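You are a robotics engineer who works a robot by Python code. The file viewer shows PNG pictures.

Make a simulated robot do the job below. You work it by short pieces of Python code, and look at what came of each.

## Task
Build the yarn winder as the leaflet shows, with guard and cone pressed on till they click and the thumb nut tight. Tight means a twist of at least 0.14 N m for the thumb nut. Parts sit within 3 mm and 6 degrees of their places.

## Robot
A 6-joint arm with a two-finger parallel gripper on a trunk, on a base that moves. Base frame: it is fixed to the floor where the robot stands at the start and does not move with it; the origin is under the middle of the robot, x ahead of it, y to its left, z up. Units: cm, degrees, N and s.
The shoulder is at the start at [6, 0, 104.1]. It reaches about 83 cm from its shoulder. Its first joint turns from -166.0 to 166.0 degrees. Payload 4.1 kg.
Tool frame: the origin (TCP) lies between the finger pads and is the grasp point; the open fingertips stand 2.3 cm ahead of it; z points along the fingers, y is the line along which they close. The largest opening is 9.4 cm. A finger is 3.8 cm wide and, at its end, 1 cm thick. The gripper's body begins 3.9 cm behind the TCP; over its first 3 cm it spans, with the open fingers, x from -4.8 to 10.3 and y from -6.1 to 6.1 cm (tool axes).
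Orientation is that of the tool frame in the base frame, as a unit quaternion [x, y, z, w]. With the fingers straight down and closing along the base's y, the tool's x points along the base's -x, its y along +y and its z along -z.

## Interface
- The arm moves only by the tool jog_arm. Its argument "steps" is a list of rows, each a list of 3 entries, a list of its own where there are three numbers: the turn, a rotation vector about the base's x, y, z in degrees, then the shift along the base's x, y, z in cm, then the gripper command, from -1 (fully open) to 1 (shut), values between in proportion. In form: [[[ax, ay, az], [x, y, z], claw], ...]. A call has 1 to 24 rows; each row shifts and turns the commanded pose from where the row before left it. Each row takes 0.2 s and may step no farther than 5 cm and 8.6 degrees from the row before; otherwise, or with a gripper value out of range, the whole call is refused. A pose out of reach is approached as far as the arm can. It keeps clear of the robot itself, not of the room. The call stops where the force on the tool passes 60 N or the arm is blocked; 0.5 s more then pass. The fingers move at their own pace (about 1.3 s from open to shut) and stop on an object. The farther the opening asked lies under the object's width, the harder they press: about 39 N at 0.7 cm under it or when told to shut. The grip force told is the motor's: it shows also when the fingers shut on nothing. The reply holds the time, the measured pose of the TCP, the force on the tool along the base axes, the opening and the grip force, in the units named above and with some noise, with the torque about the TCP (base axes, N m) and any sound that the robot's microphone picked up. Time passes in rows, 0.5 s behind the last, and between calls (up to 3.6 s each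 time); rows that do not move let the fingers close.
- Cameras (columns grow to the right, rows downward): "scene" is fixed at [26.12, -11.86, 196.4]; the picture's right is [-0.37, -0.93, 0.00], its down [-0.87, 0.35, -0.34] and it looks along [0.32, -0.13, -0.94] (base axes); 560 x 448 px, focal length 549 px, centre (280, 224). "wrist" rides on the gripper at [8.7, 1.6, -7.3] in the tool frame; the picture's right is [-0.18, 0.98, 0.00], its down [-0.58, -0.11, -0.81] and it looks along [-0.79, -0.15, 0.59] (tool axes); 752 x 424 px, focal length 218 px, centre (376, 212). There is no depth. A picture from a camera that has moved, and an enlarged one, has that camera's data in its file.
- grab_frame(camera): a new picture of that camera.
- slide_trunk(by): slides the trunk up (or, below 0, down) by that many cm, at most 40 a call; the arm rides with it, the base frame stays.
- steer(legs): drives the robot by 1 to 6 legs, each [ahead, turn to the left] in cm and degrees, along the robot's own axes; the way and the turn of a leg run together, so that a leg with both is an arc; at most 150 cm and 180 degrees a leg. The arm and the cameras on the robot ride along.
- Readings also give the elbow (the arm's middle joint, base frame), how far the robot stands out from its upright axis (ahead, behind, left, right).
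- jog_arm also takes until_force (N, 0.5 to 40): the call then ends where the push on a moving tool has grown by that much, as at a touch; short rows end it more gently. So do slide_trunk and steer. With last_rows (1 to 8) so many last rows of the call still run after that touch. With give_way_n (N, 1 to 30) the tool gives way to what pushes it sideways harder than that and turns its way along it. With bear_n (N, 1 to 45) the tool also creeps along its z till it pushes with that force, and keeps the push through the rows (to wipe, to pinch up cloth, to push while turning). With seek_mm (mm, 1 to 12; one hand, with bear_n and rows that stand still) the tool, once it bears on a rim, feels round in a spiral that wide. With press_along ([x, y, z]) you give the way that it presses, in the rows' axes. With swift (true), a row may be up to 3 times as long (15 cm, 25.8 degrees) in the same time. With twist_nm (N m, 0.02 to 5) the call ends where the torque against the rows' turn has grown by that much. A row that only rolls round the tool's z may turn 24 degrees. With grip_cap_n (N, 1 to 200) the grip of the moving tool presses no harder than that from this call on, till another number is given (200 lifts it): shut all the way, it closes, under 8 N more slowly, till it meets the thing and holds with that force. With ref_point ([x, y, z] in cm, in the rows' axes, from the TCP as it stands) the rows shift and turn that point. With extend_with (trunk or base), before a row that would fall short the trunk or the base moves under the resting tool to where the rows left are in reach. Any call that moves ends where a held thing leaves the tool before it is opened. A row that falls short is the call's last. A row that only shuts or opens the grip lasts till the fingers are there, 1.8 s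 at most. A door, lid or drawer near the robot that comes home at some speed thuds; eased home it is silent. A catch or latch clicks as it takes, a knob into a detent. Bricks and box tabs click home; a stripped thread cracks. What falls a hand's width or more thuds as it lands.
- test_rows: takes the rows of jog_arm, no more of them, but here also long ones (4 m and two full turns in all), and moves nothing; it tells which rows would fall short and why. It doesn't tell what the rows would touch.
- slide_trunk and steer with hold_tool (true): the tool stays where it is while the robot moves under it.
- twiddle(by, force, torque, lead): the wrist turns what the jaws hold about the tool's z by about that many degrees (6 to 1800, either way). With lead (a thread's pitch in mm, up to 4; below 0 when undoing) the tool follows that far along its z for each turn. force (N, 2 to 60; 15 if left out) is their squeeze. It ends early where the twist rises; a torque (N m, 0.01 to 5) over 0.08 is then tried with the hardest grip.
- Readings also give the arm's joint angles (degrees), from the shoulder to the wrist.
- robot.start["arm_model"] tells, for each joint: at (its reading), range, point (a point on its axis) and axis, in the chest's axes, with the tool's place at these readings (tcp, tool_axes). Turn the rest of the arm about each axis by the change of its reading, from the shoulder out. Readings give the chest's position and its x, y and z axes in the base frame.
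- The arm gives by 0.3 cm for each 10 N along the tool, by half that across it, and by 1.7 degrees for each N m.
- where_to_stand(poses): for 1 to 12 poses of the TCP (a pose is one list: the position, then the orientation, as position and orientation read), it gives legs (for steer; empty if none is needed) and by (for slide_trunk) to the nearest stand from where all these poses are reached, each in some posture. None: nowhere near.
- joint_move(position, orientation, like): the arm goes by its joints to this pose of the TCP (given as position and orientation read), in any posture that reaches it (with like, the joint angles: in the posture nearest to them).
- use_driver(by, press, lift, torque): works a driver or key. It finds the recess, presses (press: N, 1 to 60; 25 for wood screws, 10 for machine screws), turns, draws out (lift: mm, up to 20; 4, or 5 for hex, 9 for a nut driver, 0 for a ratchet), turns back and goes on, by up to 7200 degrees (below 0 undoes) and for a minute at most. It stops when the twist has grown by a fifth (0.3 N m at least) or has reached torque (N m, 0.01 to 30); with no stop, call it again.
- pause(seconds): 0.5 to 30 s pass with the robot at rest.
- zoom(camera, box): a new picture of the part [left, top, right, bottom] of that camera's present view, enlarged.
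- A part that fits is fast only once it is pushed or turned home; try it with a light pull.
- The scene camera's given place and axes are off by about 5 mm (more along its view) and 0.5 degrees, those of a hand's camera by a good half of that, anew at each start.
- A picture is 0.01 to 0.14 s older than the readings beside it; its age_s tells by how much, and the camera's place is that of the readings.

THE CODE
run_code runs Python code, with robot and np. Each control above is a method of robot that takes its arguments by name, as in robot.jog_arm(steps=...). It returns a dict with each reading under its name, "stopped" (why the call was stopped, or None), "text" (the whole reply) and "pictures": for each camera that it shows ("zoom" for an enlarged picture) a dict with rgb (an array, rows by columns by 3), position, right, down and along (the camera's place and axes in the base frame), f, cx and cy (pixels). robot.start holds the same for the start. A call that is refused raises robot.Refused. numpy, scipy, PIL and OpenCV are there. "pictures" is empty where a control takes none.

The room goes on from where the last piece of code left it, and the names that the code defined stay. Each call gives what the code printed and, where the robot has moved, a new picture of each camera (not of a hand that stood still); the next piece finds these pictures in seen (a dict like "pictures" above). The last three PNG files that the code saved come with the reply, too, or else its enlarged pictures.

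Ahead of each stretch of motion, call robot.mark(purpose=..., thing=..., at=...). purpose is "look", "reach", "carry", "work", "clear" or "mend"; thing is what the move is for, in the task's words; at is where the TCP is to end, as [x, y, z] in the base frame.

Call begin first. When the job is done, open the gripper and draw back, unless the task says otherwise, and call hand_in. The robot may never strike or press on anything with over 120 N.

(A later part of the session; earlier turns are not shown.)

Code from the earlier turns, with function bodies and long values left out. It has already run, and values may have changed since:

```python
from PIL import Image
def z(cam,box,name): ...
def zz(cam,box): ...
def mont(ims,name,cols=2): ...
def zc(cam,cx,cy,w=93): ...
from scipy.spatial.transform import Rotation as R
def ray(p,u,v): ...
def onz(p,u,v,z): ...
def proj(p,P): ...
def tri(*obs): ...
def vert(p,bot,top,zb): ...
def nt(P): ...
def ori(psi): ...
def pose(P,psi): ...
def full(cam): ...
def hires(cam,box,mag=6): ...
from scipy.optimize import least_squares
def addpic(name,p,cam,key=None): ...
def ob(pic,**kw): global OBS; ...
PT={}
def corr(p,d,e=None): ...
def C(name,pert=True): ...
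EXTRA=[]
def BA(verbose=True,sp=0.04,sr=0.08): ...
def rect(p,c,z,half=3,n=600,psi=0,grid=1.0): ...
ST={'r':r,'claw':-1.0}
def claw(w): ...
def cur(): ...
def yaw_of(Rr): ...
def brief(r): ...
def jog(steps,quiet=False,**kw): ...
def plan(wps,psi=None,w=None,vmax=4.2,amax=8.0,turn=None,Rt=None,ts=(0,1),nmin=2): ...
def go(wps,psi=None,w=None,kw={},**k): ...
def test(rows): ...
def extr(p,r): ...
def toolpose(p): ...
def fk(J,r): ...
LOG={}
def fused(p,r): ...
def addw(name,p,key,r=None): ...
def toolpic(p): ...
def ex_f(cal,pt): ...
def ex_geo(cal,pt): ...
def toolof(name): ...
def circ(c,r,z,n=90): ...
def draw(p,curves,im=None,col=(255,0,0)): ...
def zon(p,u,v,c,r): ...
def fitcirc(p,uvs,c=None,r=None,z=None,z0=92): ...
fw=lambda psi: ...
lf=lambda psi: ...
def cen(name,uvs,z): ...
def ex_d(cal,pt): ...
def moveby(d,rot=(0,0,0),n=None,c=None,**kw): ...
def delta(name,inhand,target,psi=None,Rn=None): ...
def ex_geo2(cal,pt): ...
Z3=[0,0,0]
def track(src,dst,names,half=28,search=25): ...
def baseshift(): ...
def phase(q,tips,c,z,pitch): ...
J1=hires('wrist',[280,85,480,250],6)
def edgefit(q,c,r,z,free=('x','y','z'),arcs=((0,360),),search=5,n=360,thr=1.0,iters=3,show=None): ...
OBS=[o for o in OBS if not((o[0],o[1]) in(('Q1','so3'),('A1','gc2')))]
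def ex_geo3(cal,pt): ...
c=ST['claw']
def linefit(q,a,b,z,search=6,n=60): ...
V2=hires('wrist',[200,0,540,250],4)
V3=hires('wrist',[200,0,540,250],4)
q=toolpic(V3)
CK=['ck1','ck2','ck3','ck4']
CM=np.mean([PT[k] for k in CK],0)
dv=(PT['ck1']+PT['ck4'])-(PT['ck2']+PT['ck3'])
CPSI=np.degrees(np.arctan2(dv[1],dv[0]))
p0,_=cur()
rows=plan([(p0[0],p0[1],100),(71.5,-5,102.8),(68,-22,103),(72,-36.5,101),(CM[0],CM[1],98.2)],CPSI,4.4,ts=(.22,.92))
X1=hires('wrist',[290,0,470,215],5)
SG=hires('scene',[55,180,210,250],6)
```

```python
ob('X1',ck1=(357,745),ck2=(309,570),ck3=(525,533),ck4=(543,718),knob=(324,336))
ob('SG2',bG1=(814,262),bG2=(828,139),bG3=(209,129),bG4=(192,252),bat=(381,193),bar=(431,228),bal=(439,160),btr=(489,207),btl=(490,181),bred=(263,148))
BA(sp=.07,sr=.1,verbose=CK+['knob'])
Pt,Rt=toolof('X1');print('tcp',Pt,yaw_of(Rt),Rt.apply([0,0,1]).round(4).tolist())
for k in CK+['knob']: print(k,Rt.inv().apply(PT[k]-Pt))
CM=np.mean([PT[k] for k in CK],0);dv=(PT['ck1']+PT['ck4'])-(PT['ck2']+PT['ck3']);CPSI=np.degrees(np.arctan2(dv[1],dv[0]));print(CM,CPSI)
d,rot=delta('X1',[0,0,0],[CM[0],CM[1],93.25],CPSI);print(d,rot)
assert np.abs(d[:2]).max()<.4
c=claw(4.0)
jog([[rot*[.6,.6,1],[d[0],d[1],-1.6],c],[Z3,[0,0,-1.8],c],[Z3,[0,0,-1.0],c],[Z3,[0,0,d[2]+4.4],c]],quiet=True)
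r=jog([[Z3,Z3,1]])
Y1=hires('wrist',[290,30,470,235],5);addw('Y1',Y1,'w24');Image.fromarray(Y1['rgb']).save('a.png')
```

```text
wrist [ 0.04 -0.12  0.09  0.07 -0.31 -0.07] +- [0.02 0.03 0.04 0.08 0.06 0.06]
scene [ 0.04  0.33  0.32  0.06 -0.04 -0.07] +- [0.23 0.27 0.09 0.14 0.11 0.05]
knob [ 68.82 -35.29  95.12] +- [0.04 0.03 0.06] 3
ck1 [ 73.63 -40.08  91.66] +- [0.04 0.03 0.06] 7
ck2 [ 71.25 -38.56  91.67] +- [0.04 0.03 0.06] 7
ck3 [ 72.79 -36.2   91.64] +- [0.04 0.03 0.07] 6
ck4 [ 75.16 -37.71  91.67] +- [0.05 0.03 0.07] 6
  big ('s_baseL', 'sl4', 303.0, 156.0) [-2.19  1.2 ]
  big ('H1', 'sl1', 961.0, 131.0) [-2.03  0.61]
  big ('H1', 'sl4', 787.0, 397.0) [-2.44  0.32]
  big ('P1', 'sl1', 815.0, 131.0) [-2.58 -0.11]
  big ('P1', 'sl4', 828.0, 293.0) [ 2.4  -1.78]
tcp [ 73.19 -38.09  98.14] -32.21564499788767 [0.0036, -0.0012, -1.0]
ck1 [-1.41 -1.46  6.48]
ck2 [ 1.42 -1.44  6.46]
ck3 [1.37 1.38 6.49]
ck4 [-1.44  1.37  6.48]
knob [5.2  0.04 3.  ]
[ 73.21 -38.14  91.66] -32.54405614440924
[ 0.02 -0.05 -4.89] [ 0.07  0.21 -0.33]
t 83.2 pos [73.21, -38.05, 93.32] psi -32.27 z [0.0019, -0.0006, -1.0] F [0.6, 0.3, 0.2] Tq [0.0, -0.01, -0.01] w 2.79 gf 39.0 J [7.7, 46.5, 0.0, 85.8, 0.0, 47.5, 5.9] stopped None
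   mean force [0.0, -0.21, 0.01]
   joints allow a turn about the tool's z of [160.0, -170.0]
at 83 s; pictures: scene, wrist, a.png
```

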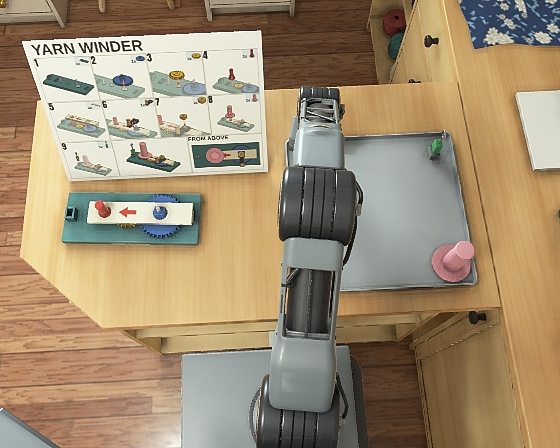

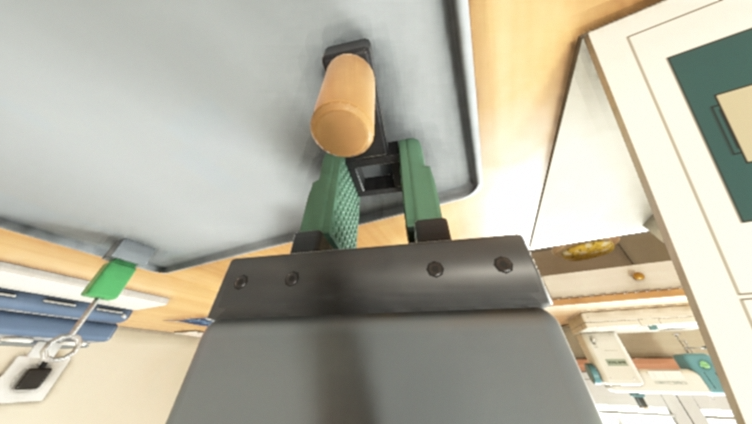

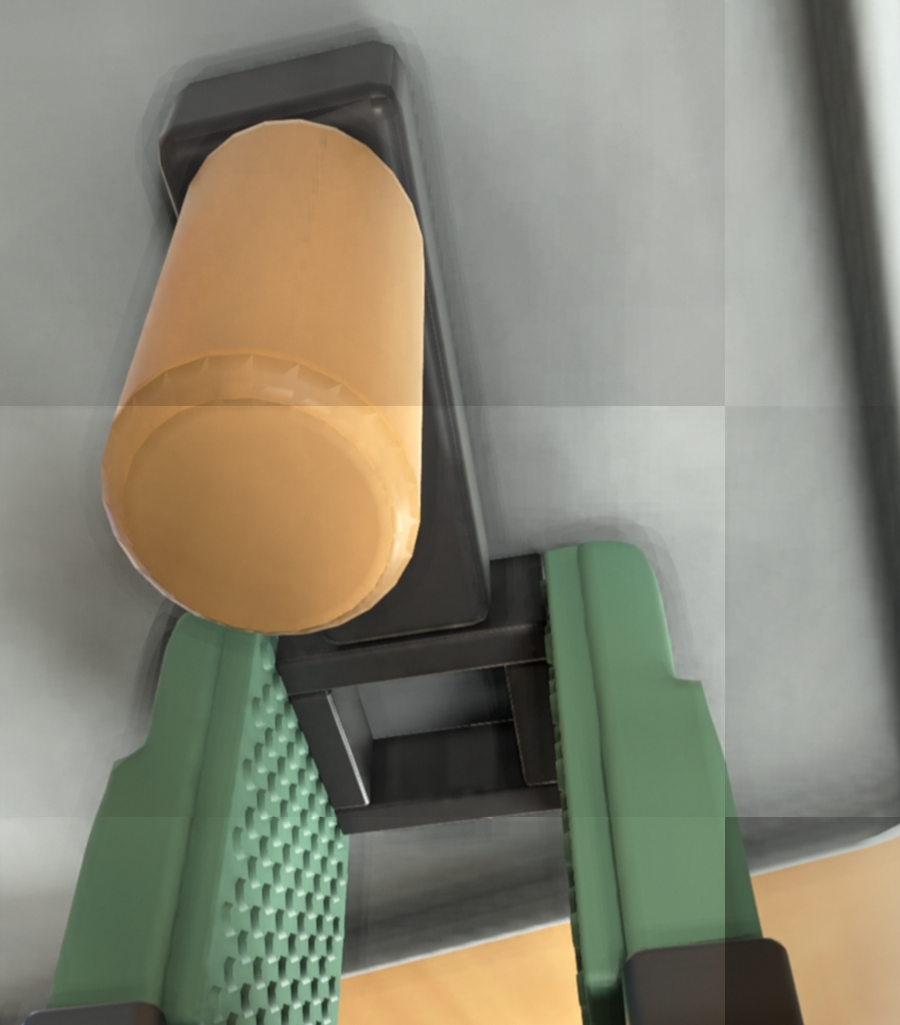

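```python
ob('Y1',ck1=(344,834),ck2=(278,662),ck3=(547,620),knob=cen('Y1',[(250,401),(124,485),(395,515),(280,632),(160,425),(350,430),(160,580),(365,592)],95.12))
BA(sp=.07,sr=.1,verbose=[])
Pt,Rt=toolof('Y1');CH={k:Rt.inv().apply(PT[k]-Pt) for k in CK+['knob']};print(CH)
q=toolpic(Y1);zc_=np.mean([CH[k][2] for k in CK])
inn=[onz(q,*uv,zc_) for uv in((329,691),(506,664),(527,785),(369,805))];print(inn,np.mean(inn,0))
robot.mark(purpose='carry',thing='crank',at=[71.77,-4.46,97.0])
p0,_=cur();P=PT['bpost']
rows=plan([(p0[0]-.1,p0[1],97),(71,-34,101.5),(69,-20,102.5),(71.3,-6.5,102.5),(P[0],P[1],100.8),(P[0],P[1],98.85)],-22.6,ts=(.15,.8));print(len(rows));r=jog(rows)
Z1=hires('wrist',[250,30,560,235],4);addw('Z1',Z1,'w25');Image.fromarray(Z1['rgb']).save('a.png')
Z2=hires('wrist',[320,130,440,215],6);addw('Z2',Z2,'w25');Image.fromarray(Z2['rgb']).save('b.png')
```

```text
Y1 r 0.745 err 0.028 [261.45 524.72]
{'ck1': array([-1.35, -1.42,  1.7 ]), 'ck2': array([ 1.48, -1.41,  1.69]), 'ck3': array([1.45, 1.41, 1.72]), 'ck4': array([-1.37,  1.4 ,  1.7 ]), 'knob': array([ 5.29,  0.03, -1.81])}
[array([ 0.97, -0.98,  1.7 ]), array([0.99, 0.94, 1.7 ]), array([-0.89,  0.94,  1.7 ]), array([-0.89, -0.98,  1.7 ])] [ 0.04 -0.02  1.7 ]
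13
t 86.2 pos [71.64, -4.64, 98.82] psi -22.96 z [-0.002, 0.0004, -1.0] F [0.8, 0.4, -0.9] Tq [0.04, 0.03, 0.02] w 2.8 gf 39.4 J [-31.2, 31.5, 0.0, 101.6, 0.2, 47.1, 35.3] stopped None
   joints allow a turn about the tool's z of [130.0, -200.0]
at 86 s; pictures: scene, wrist, a.png, b.png
```

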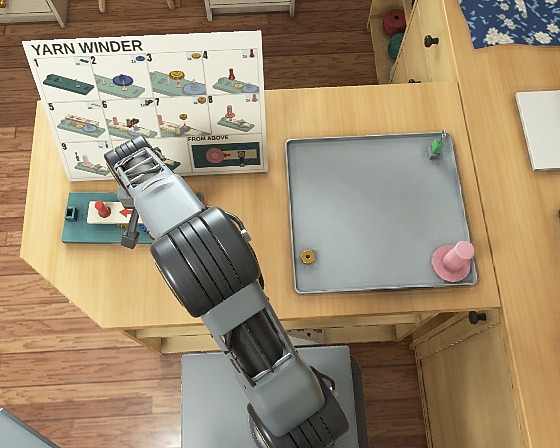

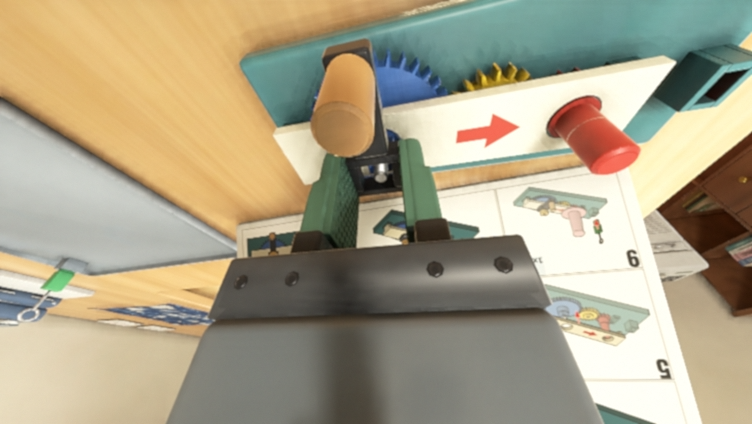

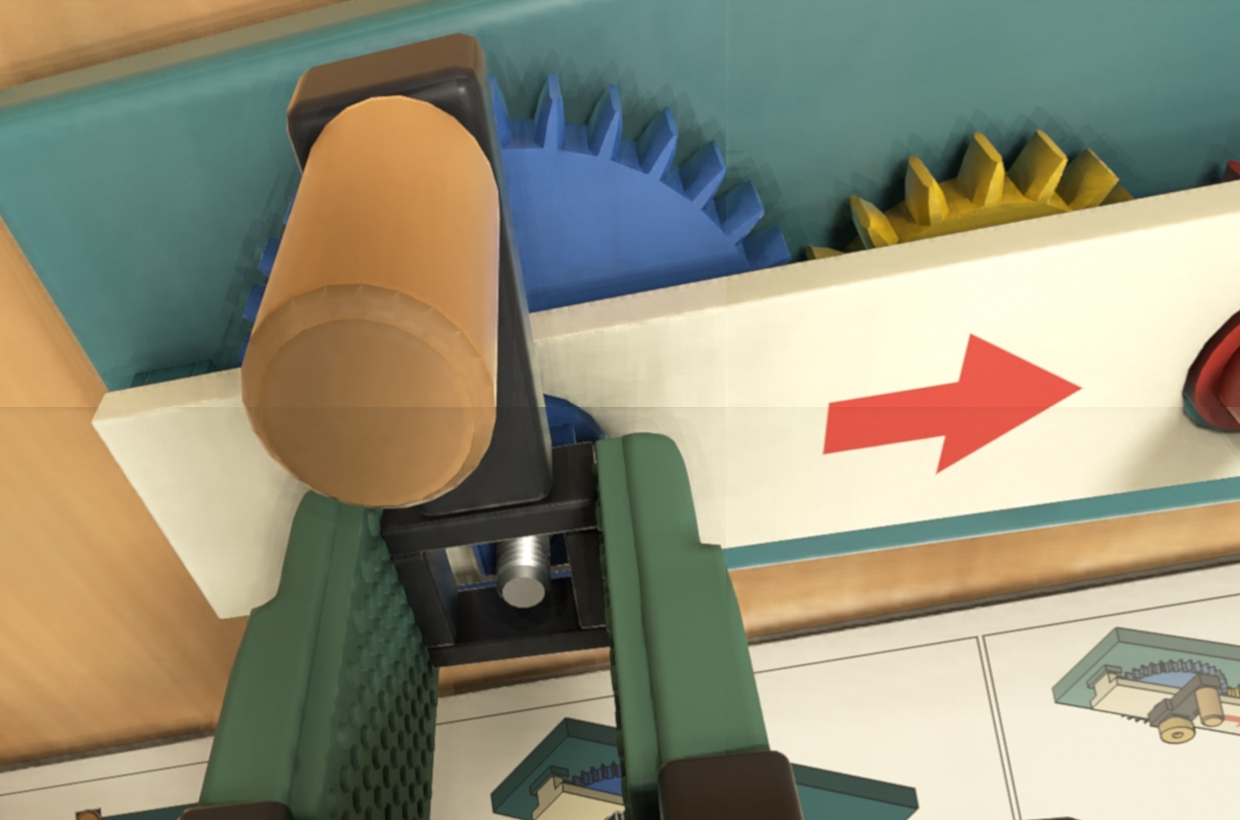

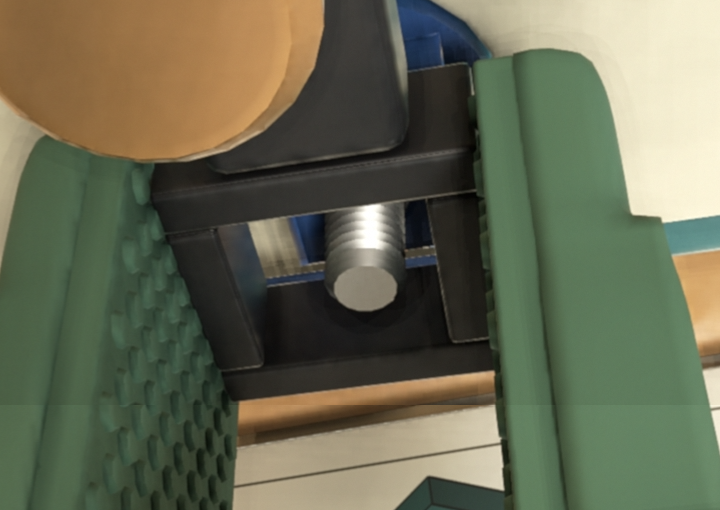

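```python
Z3p=hires('wrist',[560,35,752,185],5);addw('Z3p',Z3p,'w25');Image.fromarray(Z3p['rgb']).save('a.png')
ob('Z2',bpost=(365,288));ob('Z1',bG1=(93,423),bG2=(219,618),bat=(1083,388),bar=(970,333),bal=(936,475),btr=(829,403),btl=(822,455))
def ex_geo4(cal,pt):
    g=[k for k in('bG1','bG2','bG3','bG4','bat','bar','bal','btr','btl') if k in pt];return [(pt[k][2]-pt[g[0]][2])/.03 for k in g[1:]]
EXTRA[:]=[ex_f,ex_geo,ex_d,ex_geo2,ex_geo3,ex_geo4]
OBS=[o for o in OBS if o[1] not in('sl1','sl4')]
BA(sp=.07,sr=.1,verbose=['bpost','bG1','bG2','bat','bar'])
Pt,Rt=toolof('Z1');print('tcp',Pt,yaw_of(Rt),Rt.apply([0,0,1]).round(4).tolist(),'post in tool',Rt.inv().apply(PT['bpost']-Pt))
q=C('Z1');phase(q,[(552,73),(613,85),(669,108),(716,140),(752,180),(778,225)],PT['bpost'][:2],91.9,10)
q=C('SG2');phase(q,[(641,82),(664,83),(687,87),(709,95),(618,86),(592,94)],PT['bpost'][:2],92.8,10)
q=toolpic(Z2);inn=[onz(q,*uv,1.7) for uv in((216,228),(427,198),(452,342),(262,365))];print(inn,np.mean(inn,0))
```

```text
wrist [ 0.04 -0.12  0.1   0.06 -0.3  -0.08] +- [0.02 0.03 0.04 0.08 0.06 0.06]
scene [ 0.01  0.38  0.36  0.09 -0.03 -0.07] +- [0.23 0.27 0.09 0.14 0.11 0.04]
bpost [71.75 -4.48 96.92] +- [0.03 0.03 0.06] 8
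bG1 [67.29 -9.39 94.31] +- [0.04 0.05 0.08] 2
bG2 [ 71.3  -11.15  94.3 ] +- [0.05 0.05 0.08] 2
bat [74.96  3.2  94.32] +- [0.06 0.04 0.08] 2
bar [73.15  2.   94.32] +- [0.06 0.04 0.08] 2
tcp [71.54 -4.61 98.78] -22.993220586156127 [-0.0034, 0.0017, -1.0] post in tool [-0.15  0.2   1.86]
r [4.73 4.73 4.75 4.77 4.77 4.76] ang [2.11 1.89 1.7  1.8  2.05 2.17] phase 1.9554275212364496
r [4.8  4.77 4.76 4.75 4.77 4.77] ang [2.33 2.9  3.19 3.25 1.75 2.7 ] phase 2.691857683354925
[array([ 0.98, -0.97,  1.7 ]), array([0.98, 0.94, 1.7 ]), array([-0.89,  0.93,  1.7 ]), array([-0.88, -0.99,  1.7 ])] [ 0.05 -0.02  1.7 ]
at 86 s; pictures: a.png
```

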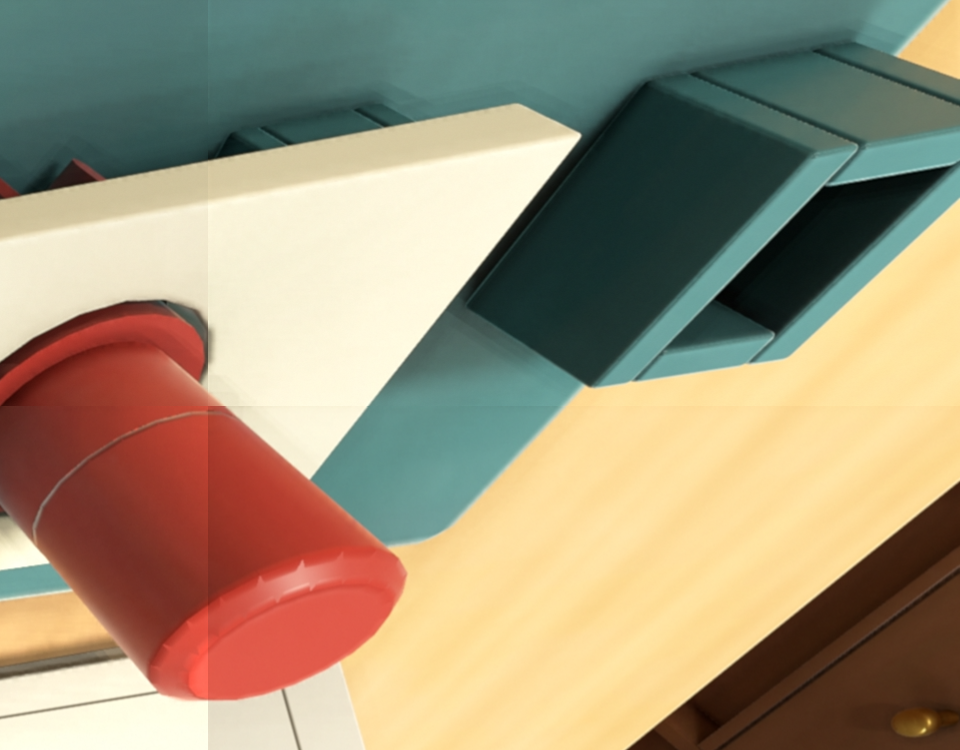

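```python
ob('Z3p',bG4=(581,135),so1=(812,155),so3=(789,357),so4=(591,387),bred=cen('Z3p',[(295,586),(365,590),(378,610),(350,648),(290,685),(220,699),(193,680),(215,635),(250,607)],98.0))
BA(sp=.07,sr=.1,verbose=['bpost','bG1','bG2','bG4','bred'])
Pt,Rt=toolof('Z1');print('tcp',Pt,yaw_of(Rt),Rt.apply([0,0,1]).round(4).tolist(),'post in tool',Rt.inv().apply(PT['bpost']-Pt))
d,rot=delta('Z1',[.05,-.02,2.75],PT['bpost'],-22.7);print(d,rot)
assert np.abs(d[:2]).max()<.45
c=ST['claw']
rows=[[rot*[.5,.5,1],[d[0],d[1],-.05],c],[Z3,[0,0,-.1],c]]+[[Z3,[0,0,-.17],c]]*8+[[Z3,[0,0,-.12],c]]*6
r=jog(rows,until_force=6)
AA1=hires('wrist',[250,30,560,235],4);addw('AA1',AA1,'w26');Image.fromarray(AA1['rgb']).save('a.png')
```

```text
Z3p r 0.711 err 0.076 [279.69 642.68]
wrist [ 0.04 -0.12  0.1   0.06 -0.3  -0.07] +- [0.02 0.03 0.04 0.08 0.06 0.06]
scene [ 0.02  0.36  0.36  0.08 -0.03 -0.07] +- [0.22 0.26 0.09 0.14 0.11 0.04]
bpost [71.75 -4.48 96.92] +- [0.03 0.03 0.06] 8
bG1 [67.28 -9.38 94.32] +- [0.04 0.04 0.07] 2
bG2 [ 71.29 -11.15  94.3 ] +- [0.05 0.05 0.07] 2
bG4 [75.24  9.53 94.32] +- [0.06 0.05 0.07] 2
bred [76.06  5.7  98.07] +- [0.08 0.05 0.08] 2
tcp [71.54 -4.61 98.78] -23.08238501250536 [-0.0031, 0.0017, -1.0] post in tool [-0.15  0.2   1.86]
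[0.26 0.13 0.89] [-0.1  -0.18  0.38]
t 89.4 pos [71.86, -4.43, 97.32] psi -22.60 z [-0.0004, -0.002, -1.0] F [-0.2, 0.4, 0.6] Tq [-0.01, -0.02, 0.02] w 2.8 gf 39.0 J [-31.5, 33.7, 0.0, 100.9, -0.2, 45.4, 35.4] stopped stopped in row 13: the force on the tool changed by as much as was asked; the commanded pose now lies on the row's line, as far along as the tool got
   joints allow a turn about the tool's z of [130.0, -200.0]
   stopped in row 13 the force on the tool changed by as much as was asked; the commanded pose now lies on the row's line, as far along as the tool got
at 89 s; pictures: scene, wrist, a.png
```

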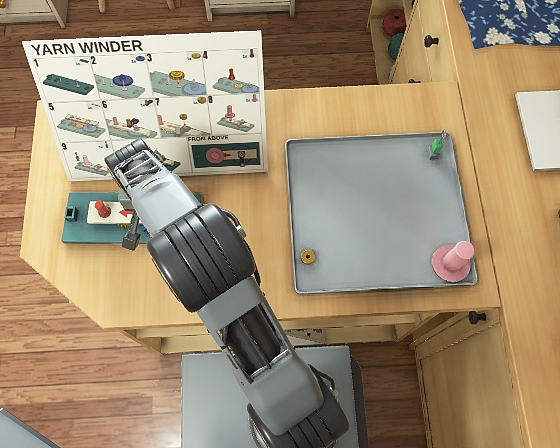

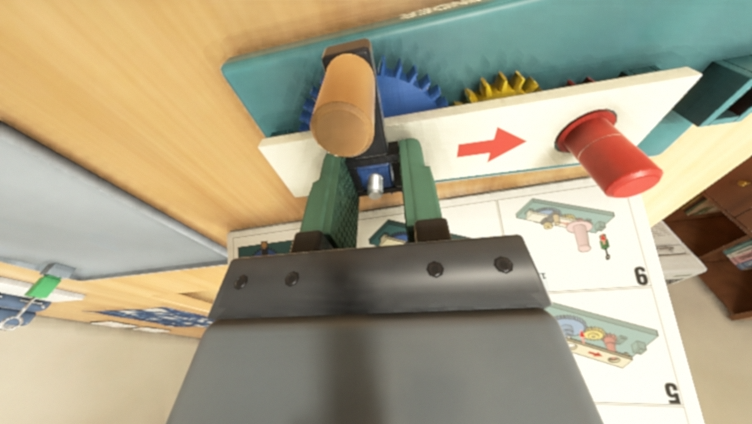

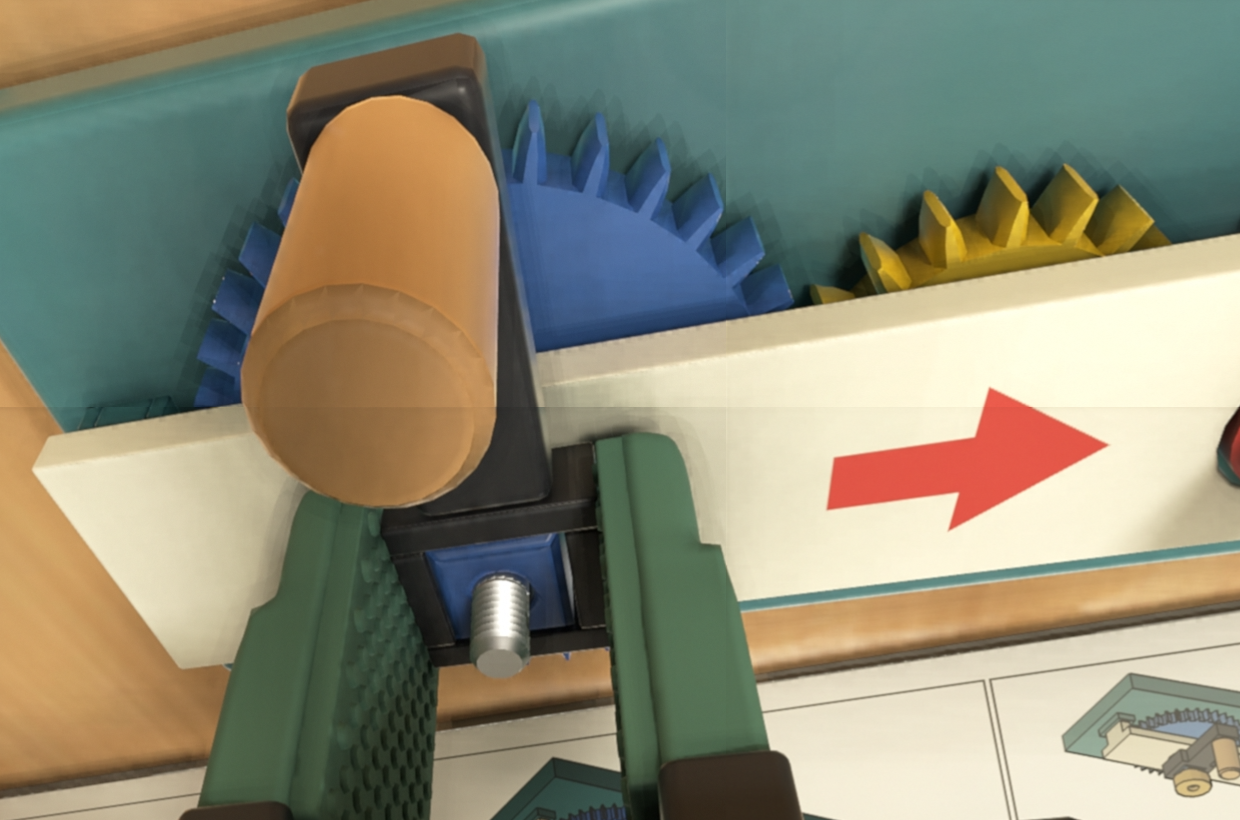

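```python
track('Z1','AA1',['bG1','bG2','bat','bar','bal','btr','btl']);ob('AA1',bpost=(499,663))
BA(sp=.07,sr=.1,verbose=['bpost','nut'])
Pt,Rt=toolof('AA1');print('tcp',Pt,'post in tool',Rt.inv().apply(PT['bpost']-Pt),'frame top z',Pt[2]-1.7)
print('frame bottom',vert(C('C3'),(115,742),(75,690),PT['ck1'][2])[1],vert(C('C3'),(221,482),(172,436),PT['ck1'][2])[1],'top',PT['ck1'][2])
nq=C('s_nut');eq=C('E3')
mont([rect(nq,PT['nut'],PT['nut'][2],3,psi=71.2,grid=.5),rect(eq,PT['nut'],PT['nut'][2],3,psi=71.2,grid=.5),rect(nq,PT['nut'],91.4,3,psi=71.2,grid=.5),rect(eq,PT['nut'],91.4,3,psi=71.2,grid=.5)],'a.png')
print('nut band',vert(eq,(277,236),(322,215),PT['nut'][2])[1],vert(eq,(85,52),(128,35),PT['nut'][2])[1])
q=toolpic(J1)
def onx(p,u,v,x):
    o,d=ray(p,u,v);return o+d*(x-o[0])/d[0]
print([onx(q,*uv,1.9) for uv in((862,309),(990,320),(1040,460),(1077,463),(1188,770),(1025,800))])
```

```text
bG1 [ 34.5 471.4] shift -1 4 score 0.99
bG2 [179.  667.5] shift -2 2 score 0.98
bat [1109.5  444.8] shift -1 3 score 1.00
bar [989.1 386.7] shift -1 3 score 1.00
bal [947.8 532.1] shift -1 3 score 1.00
btr [834.2 457.5] shift -1 3 score 1.00
btl [825.6 510.6] shift -1 3 score 1.00
wrist [ 0.04 -0.12  0.09  0.05 -0.3  -0.07] +- [0.02 0.03 0.04 0.07 0.06 0.06]
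scene [ 0.02  0.36  0.36  0.08 -0.03 -0.06] +- [0.22 0.26 0.09 0.14 0.11 0.04]
nut [ 53.08 -28.6   92.01] +- [0.03 0.04 0.06] 4
bpost [71.75 -4.49 96.93] +- [0.03 0.03 0.06] 9
tcp [71.88 -4.44 97.28] post in tool [ 0.11 -0.09  0.35] frame top z 95.57516395261511
frame bottom [ 73.65 -40.09  90.51] [ 71.27 -38.58  90.55] top 91.65120680920099
nut band [ 54.44 -28.89  90.99] [ 52.13 -27.47  91.21]
[array([1.9 , 2.69, 2.23]), array([1.9 , 3.64, 1.83]), array([1.9 , 3.69, 0.16]), array([1.9 , 3.93, 0.08]), array([ 1.9 ,  3.98, -2.62]), array([ 1.9 ,  3.04, -2.71])]
at 89 s; pictures: a.png
```

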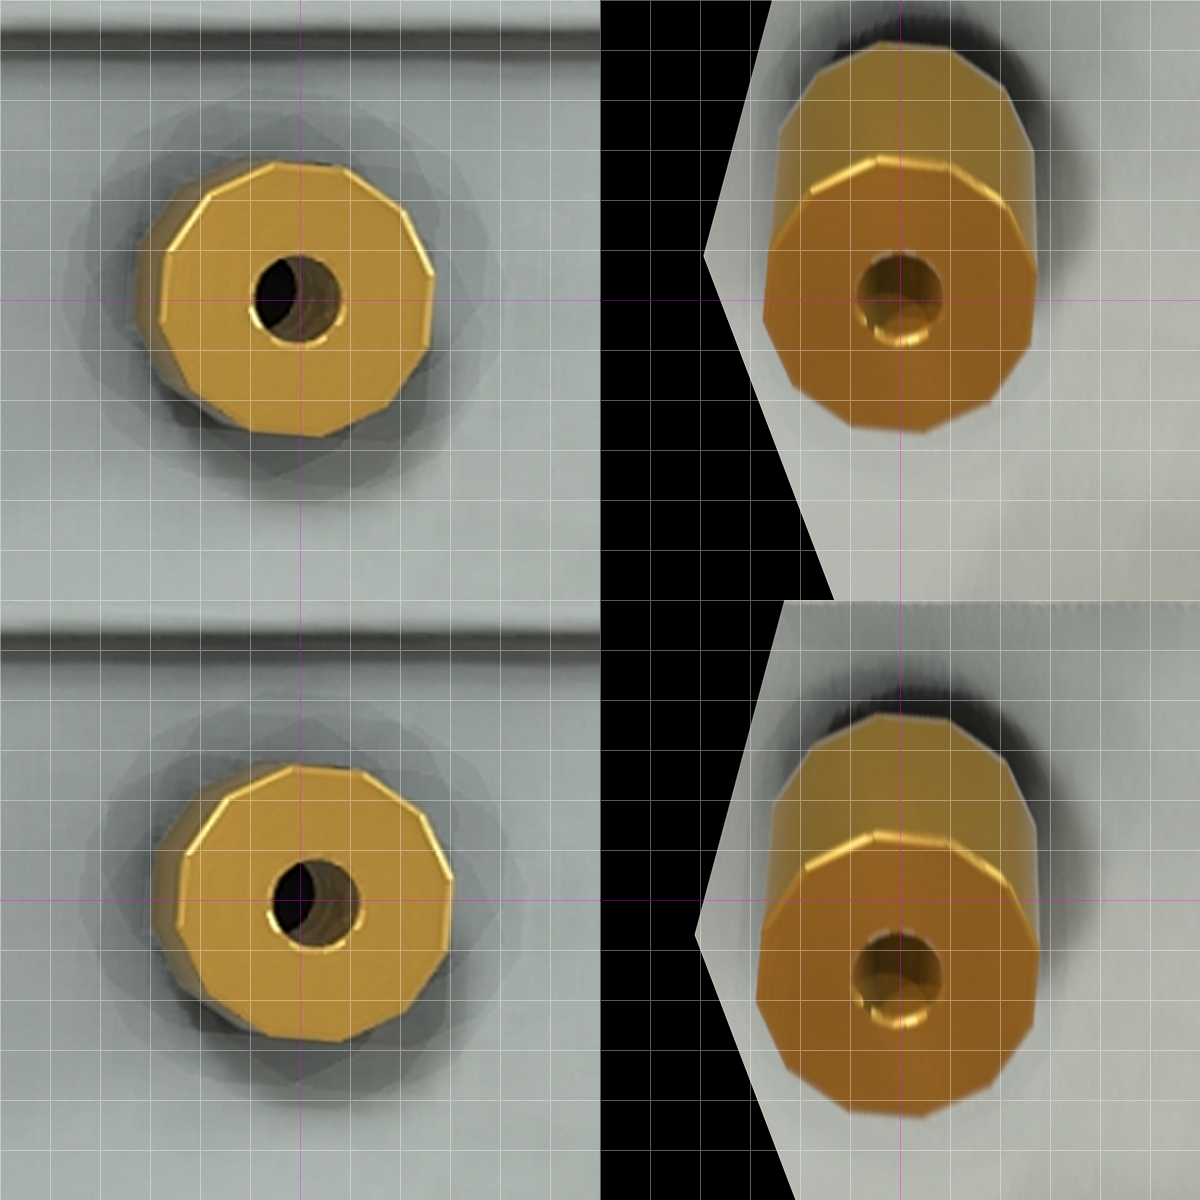

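```python
robot.mark(purpose='clear',thing='crank',at=[71.8,-4.5,103])
jog([[Z3,Z3,claw(4.0)]],quiet=True)
P=PT['nut'];robot.mark(purpose='reach',thing='thumb nut',at=[P[0],P[1],93.45])
p0,_=cur()
rows=plan([(p0[0],p0[1],101.5),(69.5,-8,103.8),(56,-25,102),(P[0],P[1],96.8)],65.7,3.9,ts=(.22,.95))
print(len(rows));r=jog(rows)
AB1=hires('wrist',[300,80,460,230],6);addw('AB1',AB1,'w27');Image.fromarray(AB1['rgb']).save('a.png')
SG=hires('scene',[55,180,210,250],6);addpic('SG3',SG,'scene','S');Image.fromarray(SG['rgb']).save('b.png')
```

```text
16
t 93.9 pos [53.0, -28.73, 96.89] psi 65.66 z [-0.0005, 0.0044, -1.0] F [-0.4, -0.6, -0.4] Tq [0.0, -0.01, 0.0] w 3.88 gf 0.0 J [9.0, 12.5, 0.0, 137.4, 0.5, 30.1, -93.9] stopped None
   joints allow a turn about the tool's z of [260.0, -80.0]
at 94 s; pictures: scene, wrist, a.png, b.png
```

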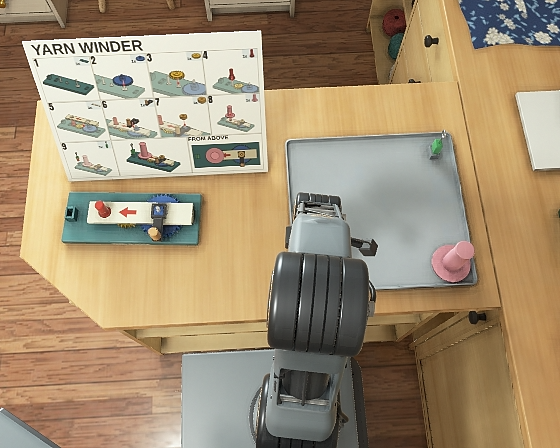

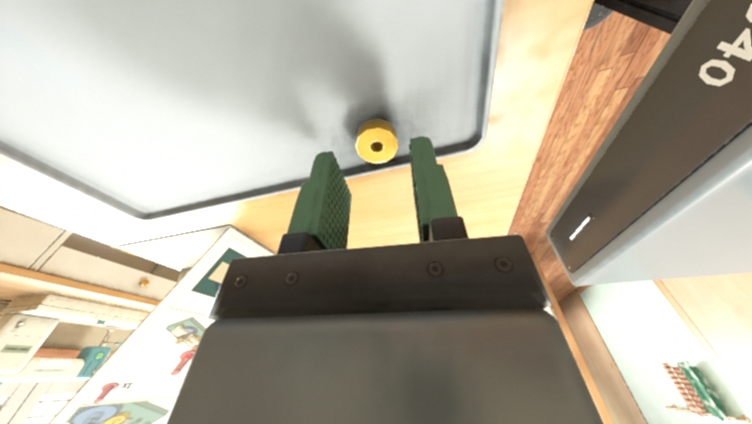

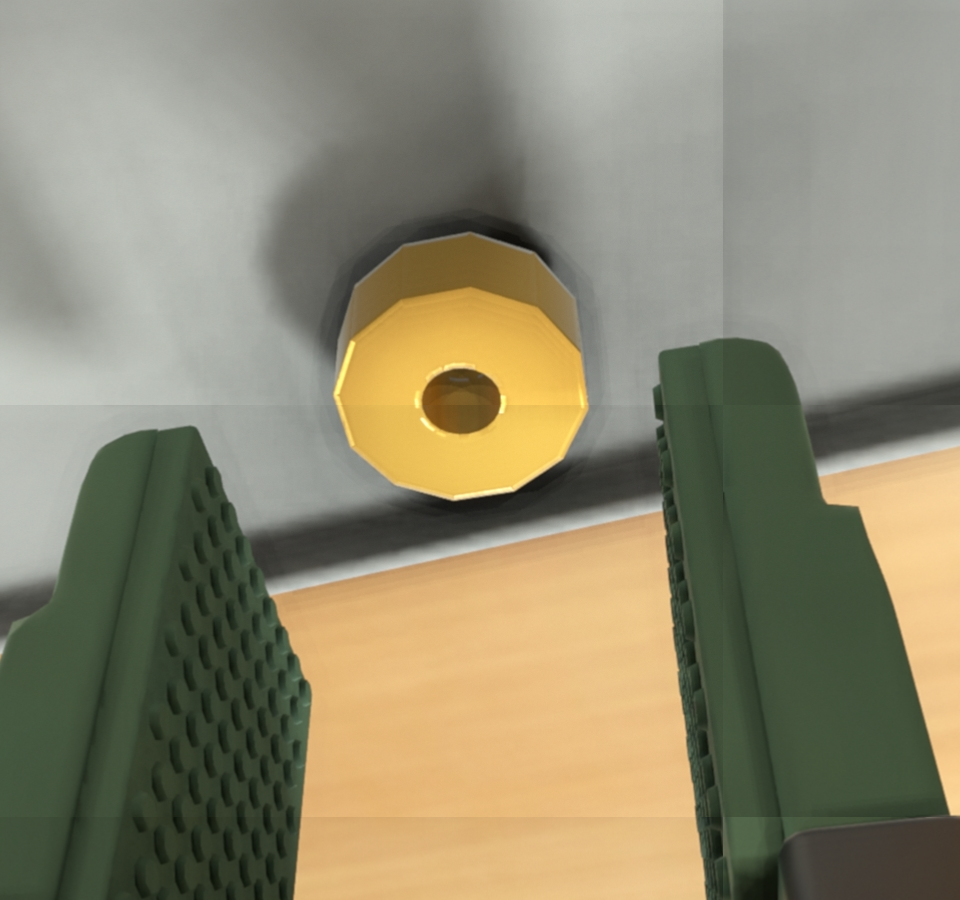

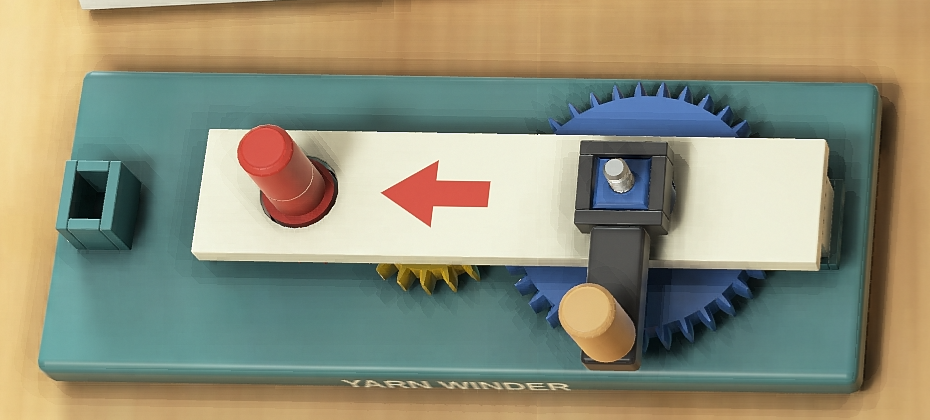

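```python
NV=[(470,287),(541,305),(582,349),(588,406),(565,458),(517,491),(455,500),(395,485),(352,447),(334,394),(351,338),(402,299)]
ob('AB1',nut=cen('AB1',NV,91.98))
BA(sp=.07,sr=.1,verbose=['nut'])
Pt,Rt=toolof('AB1');print('tcp',Pt,yaw_of(Rt),Rt.apply([0,0,1]).round(4).tolist(),'nut in tool',Rt.inv().apply(PT['nut']-Pt))
q=toolpic(AB1)
for z_ in(4.7,4.8,4.9,5.0): print(fitcirc(q,NV,z=z_))
for nm,vs in(('s_nut',None),):
    e=edgefit(C('s_nut'),PT['nut'],1.37,PT['nut'][2],free=('x','y','r'),search=4)
ph=phase(C('AB1'),NV,PT['nut'][:2],91.98,30)
```

```text
AB1 r 1.416 err 0.029 [462.68 401.41]
wrist [ 0.04 -0.12  0.1   0.05 -0.3  -0.07] +- [0.02 0.03 0.04 0.07 0.06 0.06]
scene [ 0.02  0.36  0.36  0.08 -0.03 -0.07] +- [0.22 0.26 0.09 0.14 0.11 0.04]
nut [ 53.08 -28.6   92.01] +- [0.03 0.03 0.06] 5
tcp [ 52.95 -28.81  96.85] 65.62327688799844 [-0.0008, 0.004, -1.0] nut in tool [-0.22 -0.04  4.84]
(array([-0.12, -0.02]), np.float64(1.3946435258813343), 4.7, 0.027424542497765048)
(array([-0.19, -0.04]), np.float64(1.4064166730461394), 4.8, 0.027656052034002787)
(array([-0.27, -0.05]), np.float64(1.4181898202111836), 4.9, 0.027887561310047992)
(array([-0.34, -0.06]), np.float64(1.4299629673753456), 5.0, 0.02811907091847088)
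{'x': 53.056, 'y': -28.591, 'r': 1.367, 'z': 92.009} n 353 med 0.48
r [1.38 1.42 1.42 1.39 1.43 1.45 1.44 1.44 1.42 1.41 1.41 1.39] ang [21.97 20.5  22.   21.42 20.5  21.31 21.36 21.53 22.05 21.77 21.28 21.61] phase 21.441936016107263
at 94 s; pictures: none, as the robot has not moved
```

```python
d=Rt.apply([-.19,-.035,4.8-1.45]);print(d)
c=claw(3.6)
jog([[[-.15,0,.6],[d[0],d[1],-1.3],c],[Z3,[0,0,-1.2],c],[Z3,[0,0,-.55],c],[Z3,[0,0,d[2]+3.05],c]],quiet=True)
r=jog([[Z3,Z3,1]])
AC1=hires('wrist',[300,110,460,230],6);addw('AC1',AC1,'w28');Image.fromarray(AC1['rgb']).save('a.png')
```

```text
[ 0.11  0.17 -3.35]
t 95.9 pos [53.2, -28.46, 93.53] psi 66.33 z [-0.0033, -0.0022, -1.0] F [-0.3, 0.8, -0.5] Tq [0.03, -0.03, -0.02] w 2.5 gf 39.0 J [8.3, 18.6, 0.0, 137.4, -0.4, 24.1, -93.2] stopped None
   mean force [0.18, -0.03, -0.21]
   joints allow a turn about the tool's z of [260.0, -80.0]
at 96 s; pictures: scene, wrist, a.png
```

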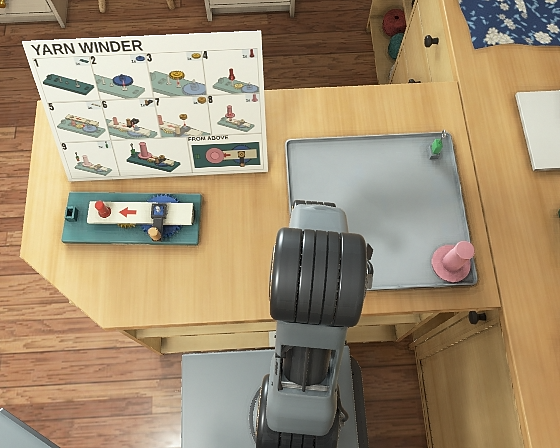

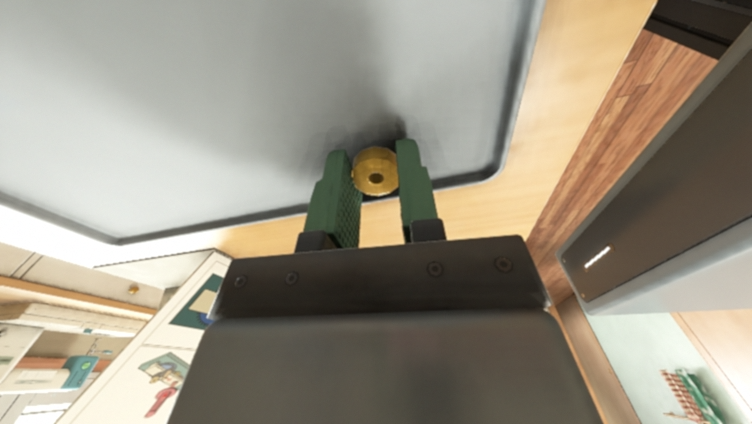

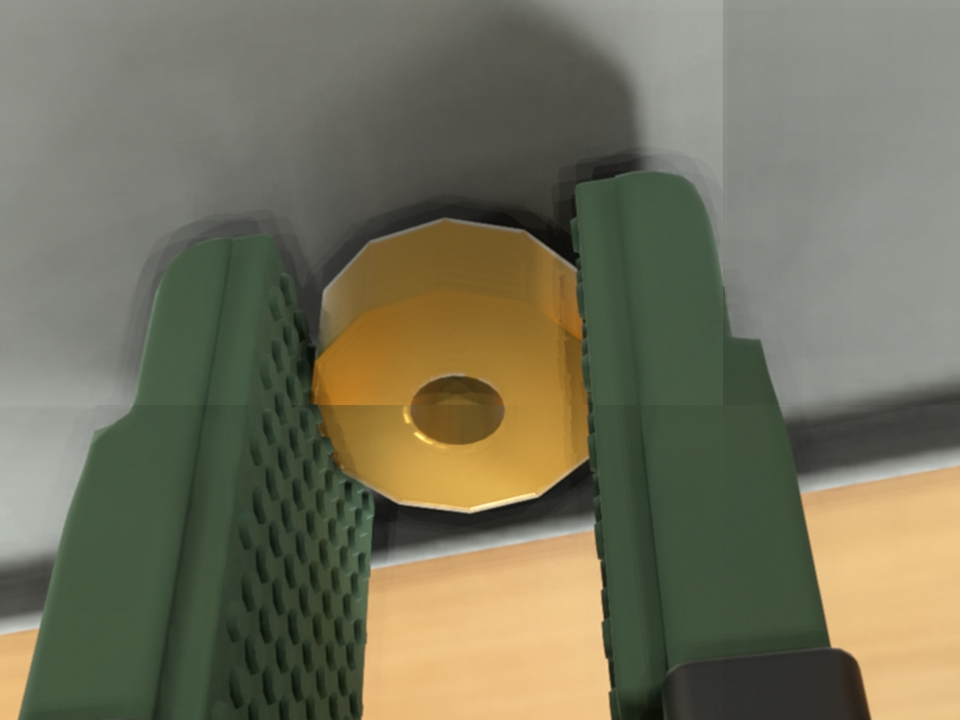

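```python
NV2=[(470,513),(538,496),(398,503),(341,470),(312,397),(316,362)]
q=toolpic(AC1)
for z_ in(1.35,1.45,1.55):
    e=edgefit(q,onz(q,457,409,z_),.44,z_,free=('x','y','r'),search=5)
    P=np.array([onz(q,*uv,z_+.03) for uv in NV2])[:,:2]-[e['x'],e['y']];print(np.linalg.norm(P,axis=1),np.degrees(np.arctan2(P[:,1],P[:,0])))
q=toolpic(AB1);e=edgefit(q,onz(q,461,401,4.8),.44,4.8,free=('x','y','r'),search=5)
P=np.array([onz(q,*uv,4.83) for uv in NV])[:,:2]-[e['x'],e['y']];print(np.linalg.norm(P,axis=1),np.degrees(np.arctan2(P[:,1],P[:,0])))
print(toolof('AC1')[0],toolpose(AC1)[0],fk(ST['r']['joint angles'],ST['r'])-fk(LOG['w27']['joint angles'],LOG['w27']))
```

```text
{'x': 0.342, 'y': 0.018, 'r': 0.431, 'z': 1.35} n 360 med 0.24
[1.45 1.42 1.42 1.38 1.31 1.36] [-174.25  157.01 -144.87 -115.43  -72.68  -54.34]
{'x': 0.244, 'y': -0.001, 'r': 0.436, 'z': 1.45} n 360 med 0.25
[1.46 1.44 1.44 1.4  1.33 1.38] [-174.25  157.01 -144.87 -115.41  -72.66  -54.33]
{'x': 0.146, 'y': -0.02, 'r': 0.441, 'z': 1.55} n 360 med 0.25
[1.48 1.46 1.45 1.41 1.35 1.39] [-174.25  157.   -144.86 -115.4   -72.65  -54.31]
{'x': -0.202, 'y': -0.052, 'r': 0.433, 'z': 4.8} n 360 med 0.25
[1.38 1.43 1.43 1.4  1.43 1.44 1.42 1.42 1.4  1.39 1.4  1.38] [  14.25   45.41   73.5   103.64  134.34  163.55 -166.3  -136.17 -106.4   -75.86  -45.15  -15.35]
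[ 53.16 -28.51  93.56] [ 53.11 -28.59  93.62] [ 0.15  0.2  -3.23]
at 96 s; pictures: none, as the robot has not moved
```

```python
def nutfit(q,top,bot,hole,x0,r=1.41,h=None):
    def model(x):
        Rm=R.from_rotvec(np.radians([x[3],x[4],0]));hh=x[6] if h is None else h
        def cs(dz):
            a=np.radians(x[5]+30*np.arange(12));return Rm.apply(np.stack([r*np.cos(a),r*np.sin(a),np.full(12,dz)],1))+x[:3]
        return cs(.03),cs(hh),np.array(x[:3])
    def f(x):
        T_,B_,c_=model(x);o=[]
        for S,U in((T_,top),(B_,bot)):
            pr=proj(q,S)
            for uv in U: o+=list(pr[np.linalg.norm(pr-uv,axis=1).argmin()]-uv)
        return np.r_[o,2*(proj(q,c_)-hole),1e-3*(x[6]-1)]
    s=least_squares(f,x0);print(s.x.round(3).tolist(),np.abs(s.fun).max().round(1));return s.x
q=toolpic(AB1);a=nutfit(q,NV,[(470,233),(535,251),(575,298),(404,245),(355,284)],proj(q,[-.202,-.052,4.8]),[-.2,-.05,4.8,0,0,14.5,1])
q=toolpic(AC1);b=nutfit(q,[(470,513),(538,496),(398,503),(341,470),(316,362),(367,313),(449,292),(533,302)],[(445,218),(523,230),(369,241),(323,289)],proj(q,[.244,-.001,1.45]),[.2,0,1.5,0,0,5.5,1],h=a[6])
im=AC1['rgb'];Image.fromarray(np.clip((im[180:540,280:620].astype(float)-60)*1.8,0,255).astype(np.uint8)).resize((1020,1080),Image.BICUBIC).save('a.png')
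```

```text
[-0.24, -0.048, 4.845, 0.463, -0.246, 14.336, 1.018] 2.7
[0.116, -0.012, 1.564, 1.251, -0.749, 6.668, 1.0] 2.9
at 96 s; pictures: a.png
```

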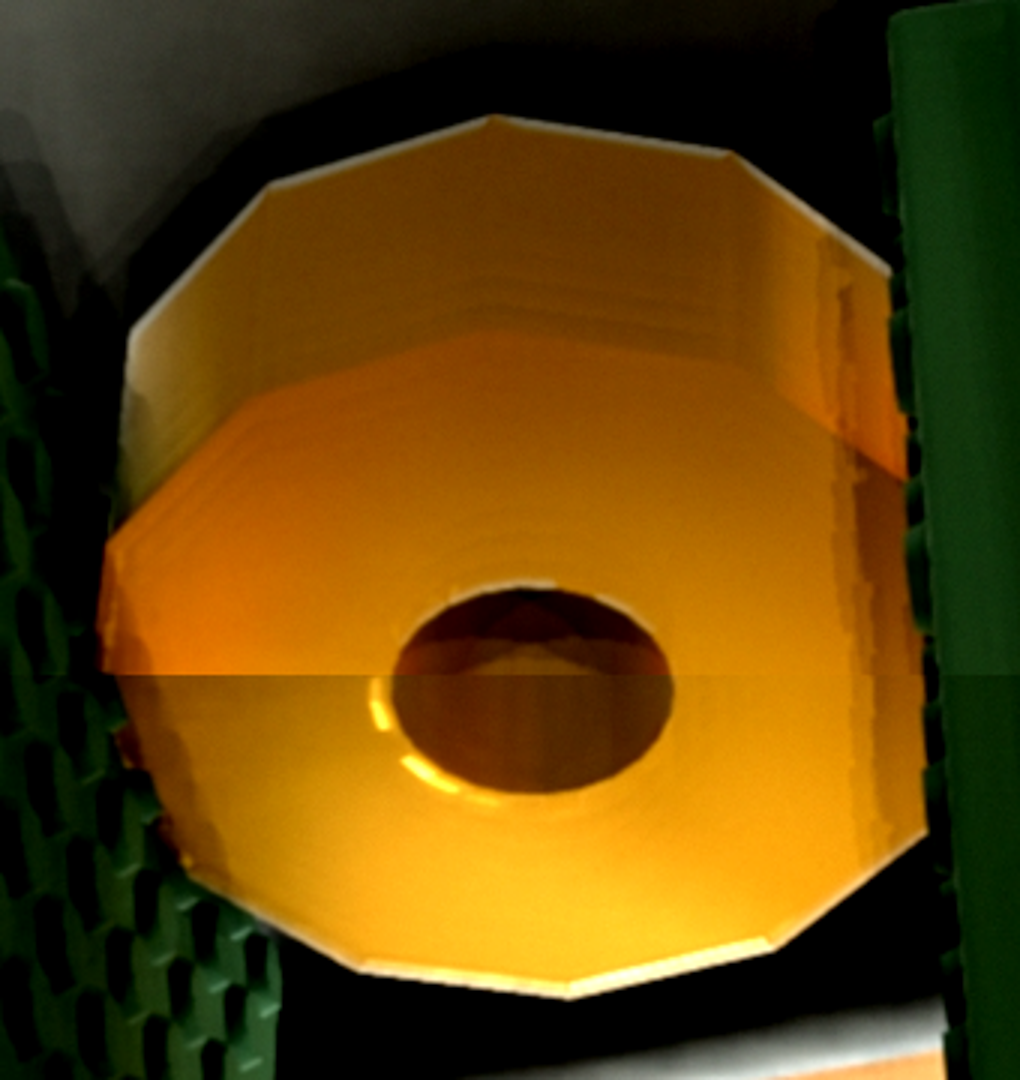

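```python
NH=np.array([.16,-.015,2.95])
P=PT['bpost'];robot.mark(purpose='carry',thing='thumb nut',at=[P[0],P[1],99.7])
p0,_=cur();tg=P-ori(157.3).apply([.16,-.015,0])
rows=plan([(p0[0]+.2,p0[1]+.2,98),(56,-25,103),(67,-10,104.2),(tg[0]-.5,tg[1]-.6,103.8),(tg[0],tg[1],102.3)],157.3,ts=(.12,.95))
print(len(rows));test(rows);r=jog(rows)
AD1=hires('wrist',[170,60,560,225],4);addw('AD1',AD1,'w29');Image.fromarray(AD1['rgb']).save('a.png')
AD2=hires('wrist',[315,85,440,215],6);addw('AD2',AD2,'w29');Image.fromarray(AD2['rgb']).save('b.png')
```

```text
14
every row is in reach
t 99.1 pos [71.65, -4.5, 102.22] psi 157.15 z [-0.0031, 0.0047, -1.0] F [-0.8, 0.0, -0.8] Tq [-0.03, 0.0, -0.01] w 2.5 gf 39.4 J [-31.2, 28.2, 0.0, 99.9, 0.4, 52.1, -145.0] stopped None
   joints allow a turn about the tool's z of [310.0, -20.0]
at 99 s; pictures: scene, wrist, a.png, b.png
```

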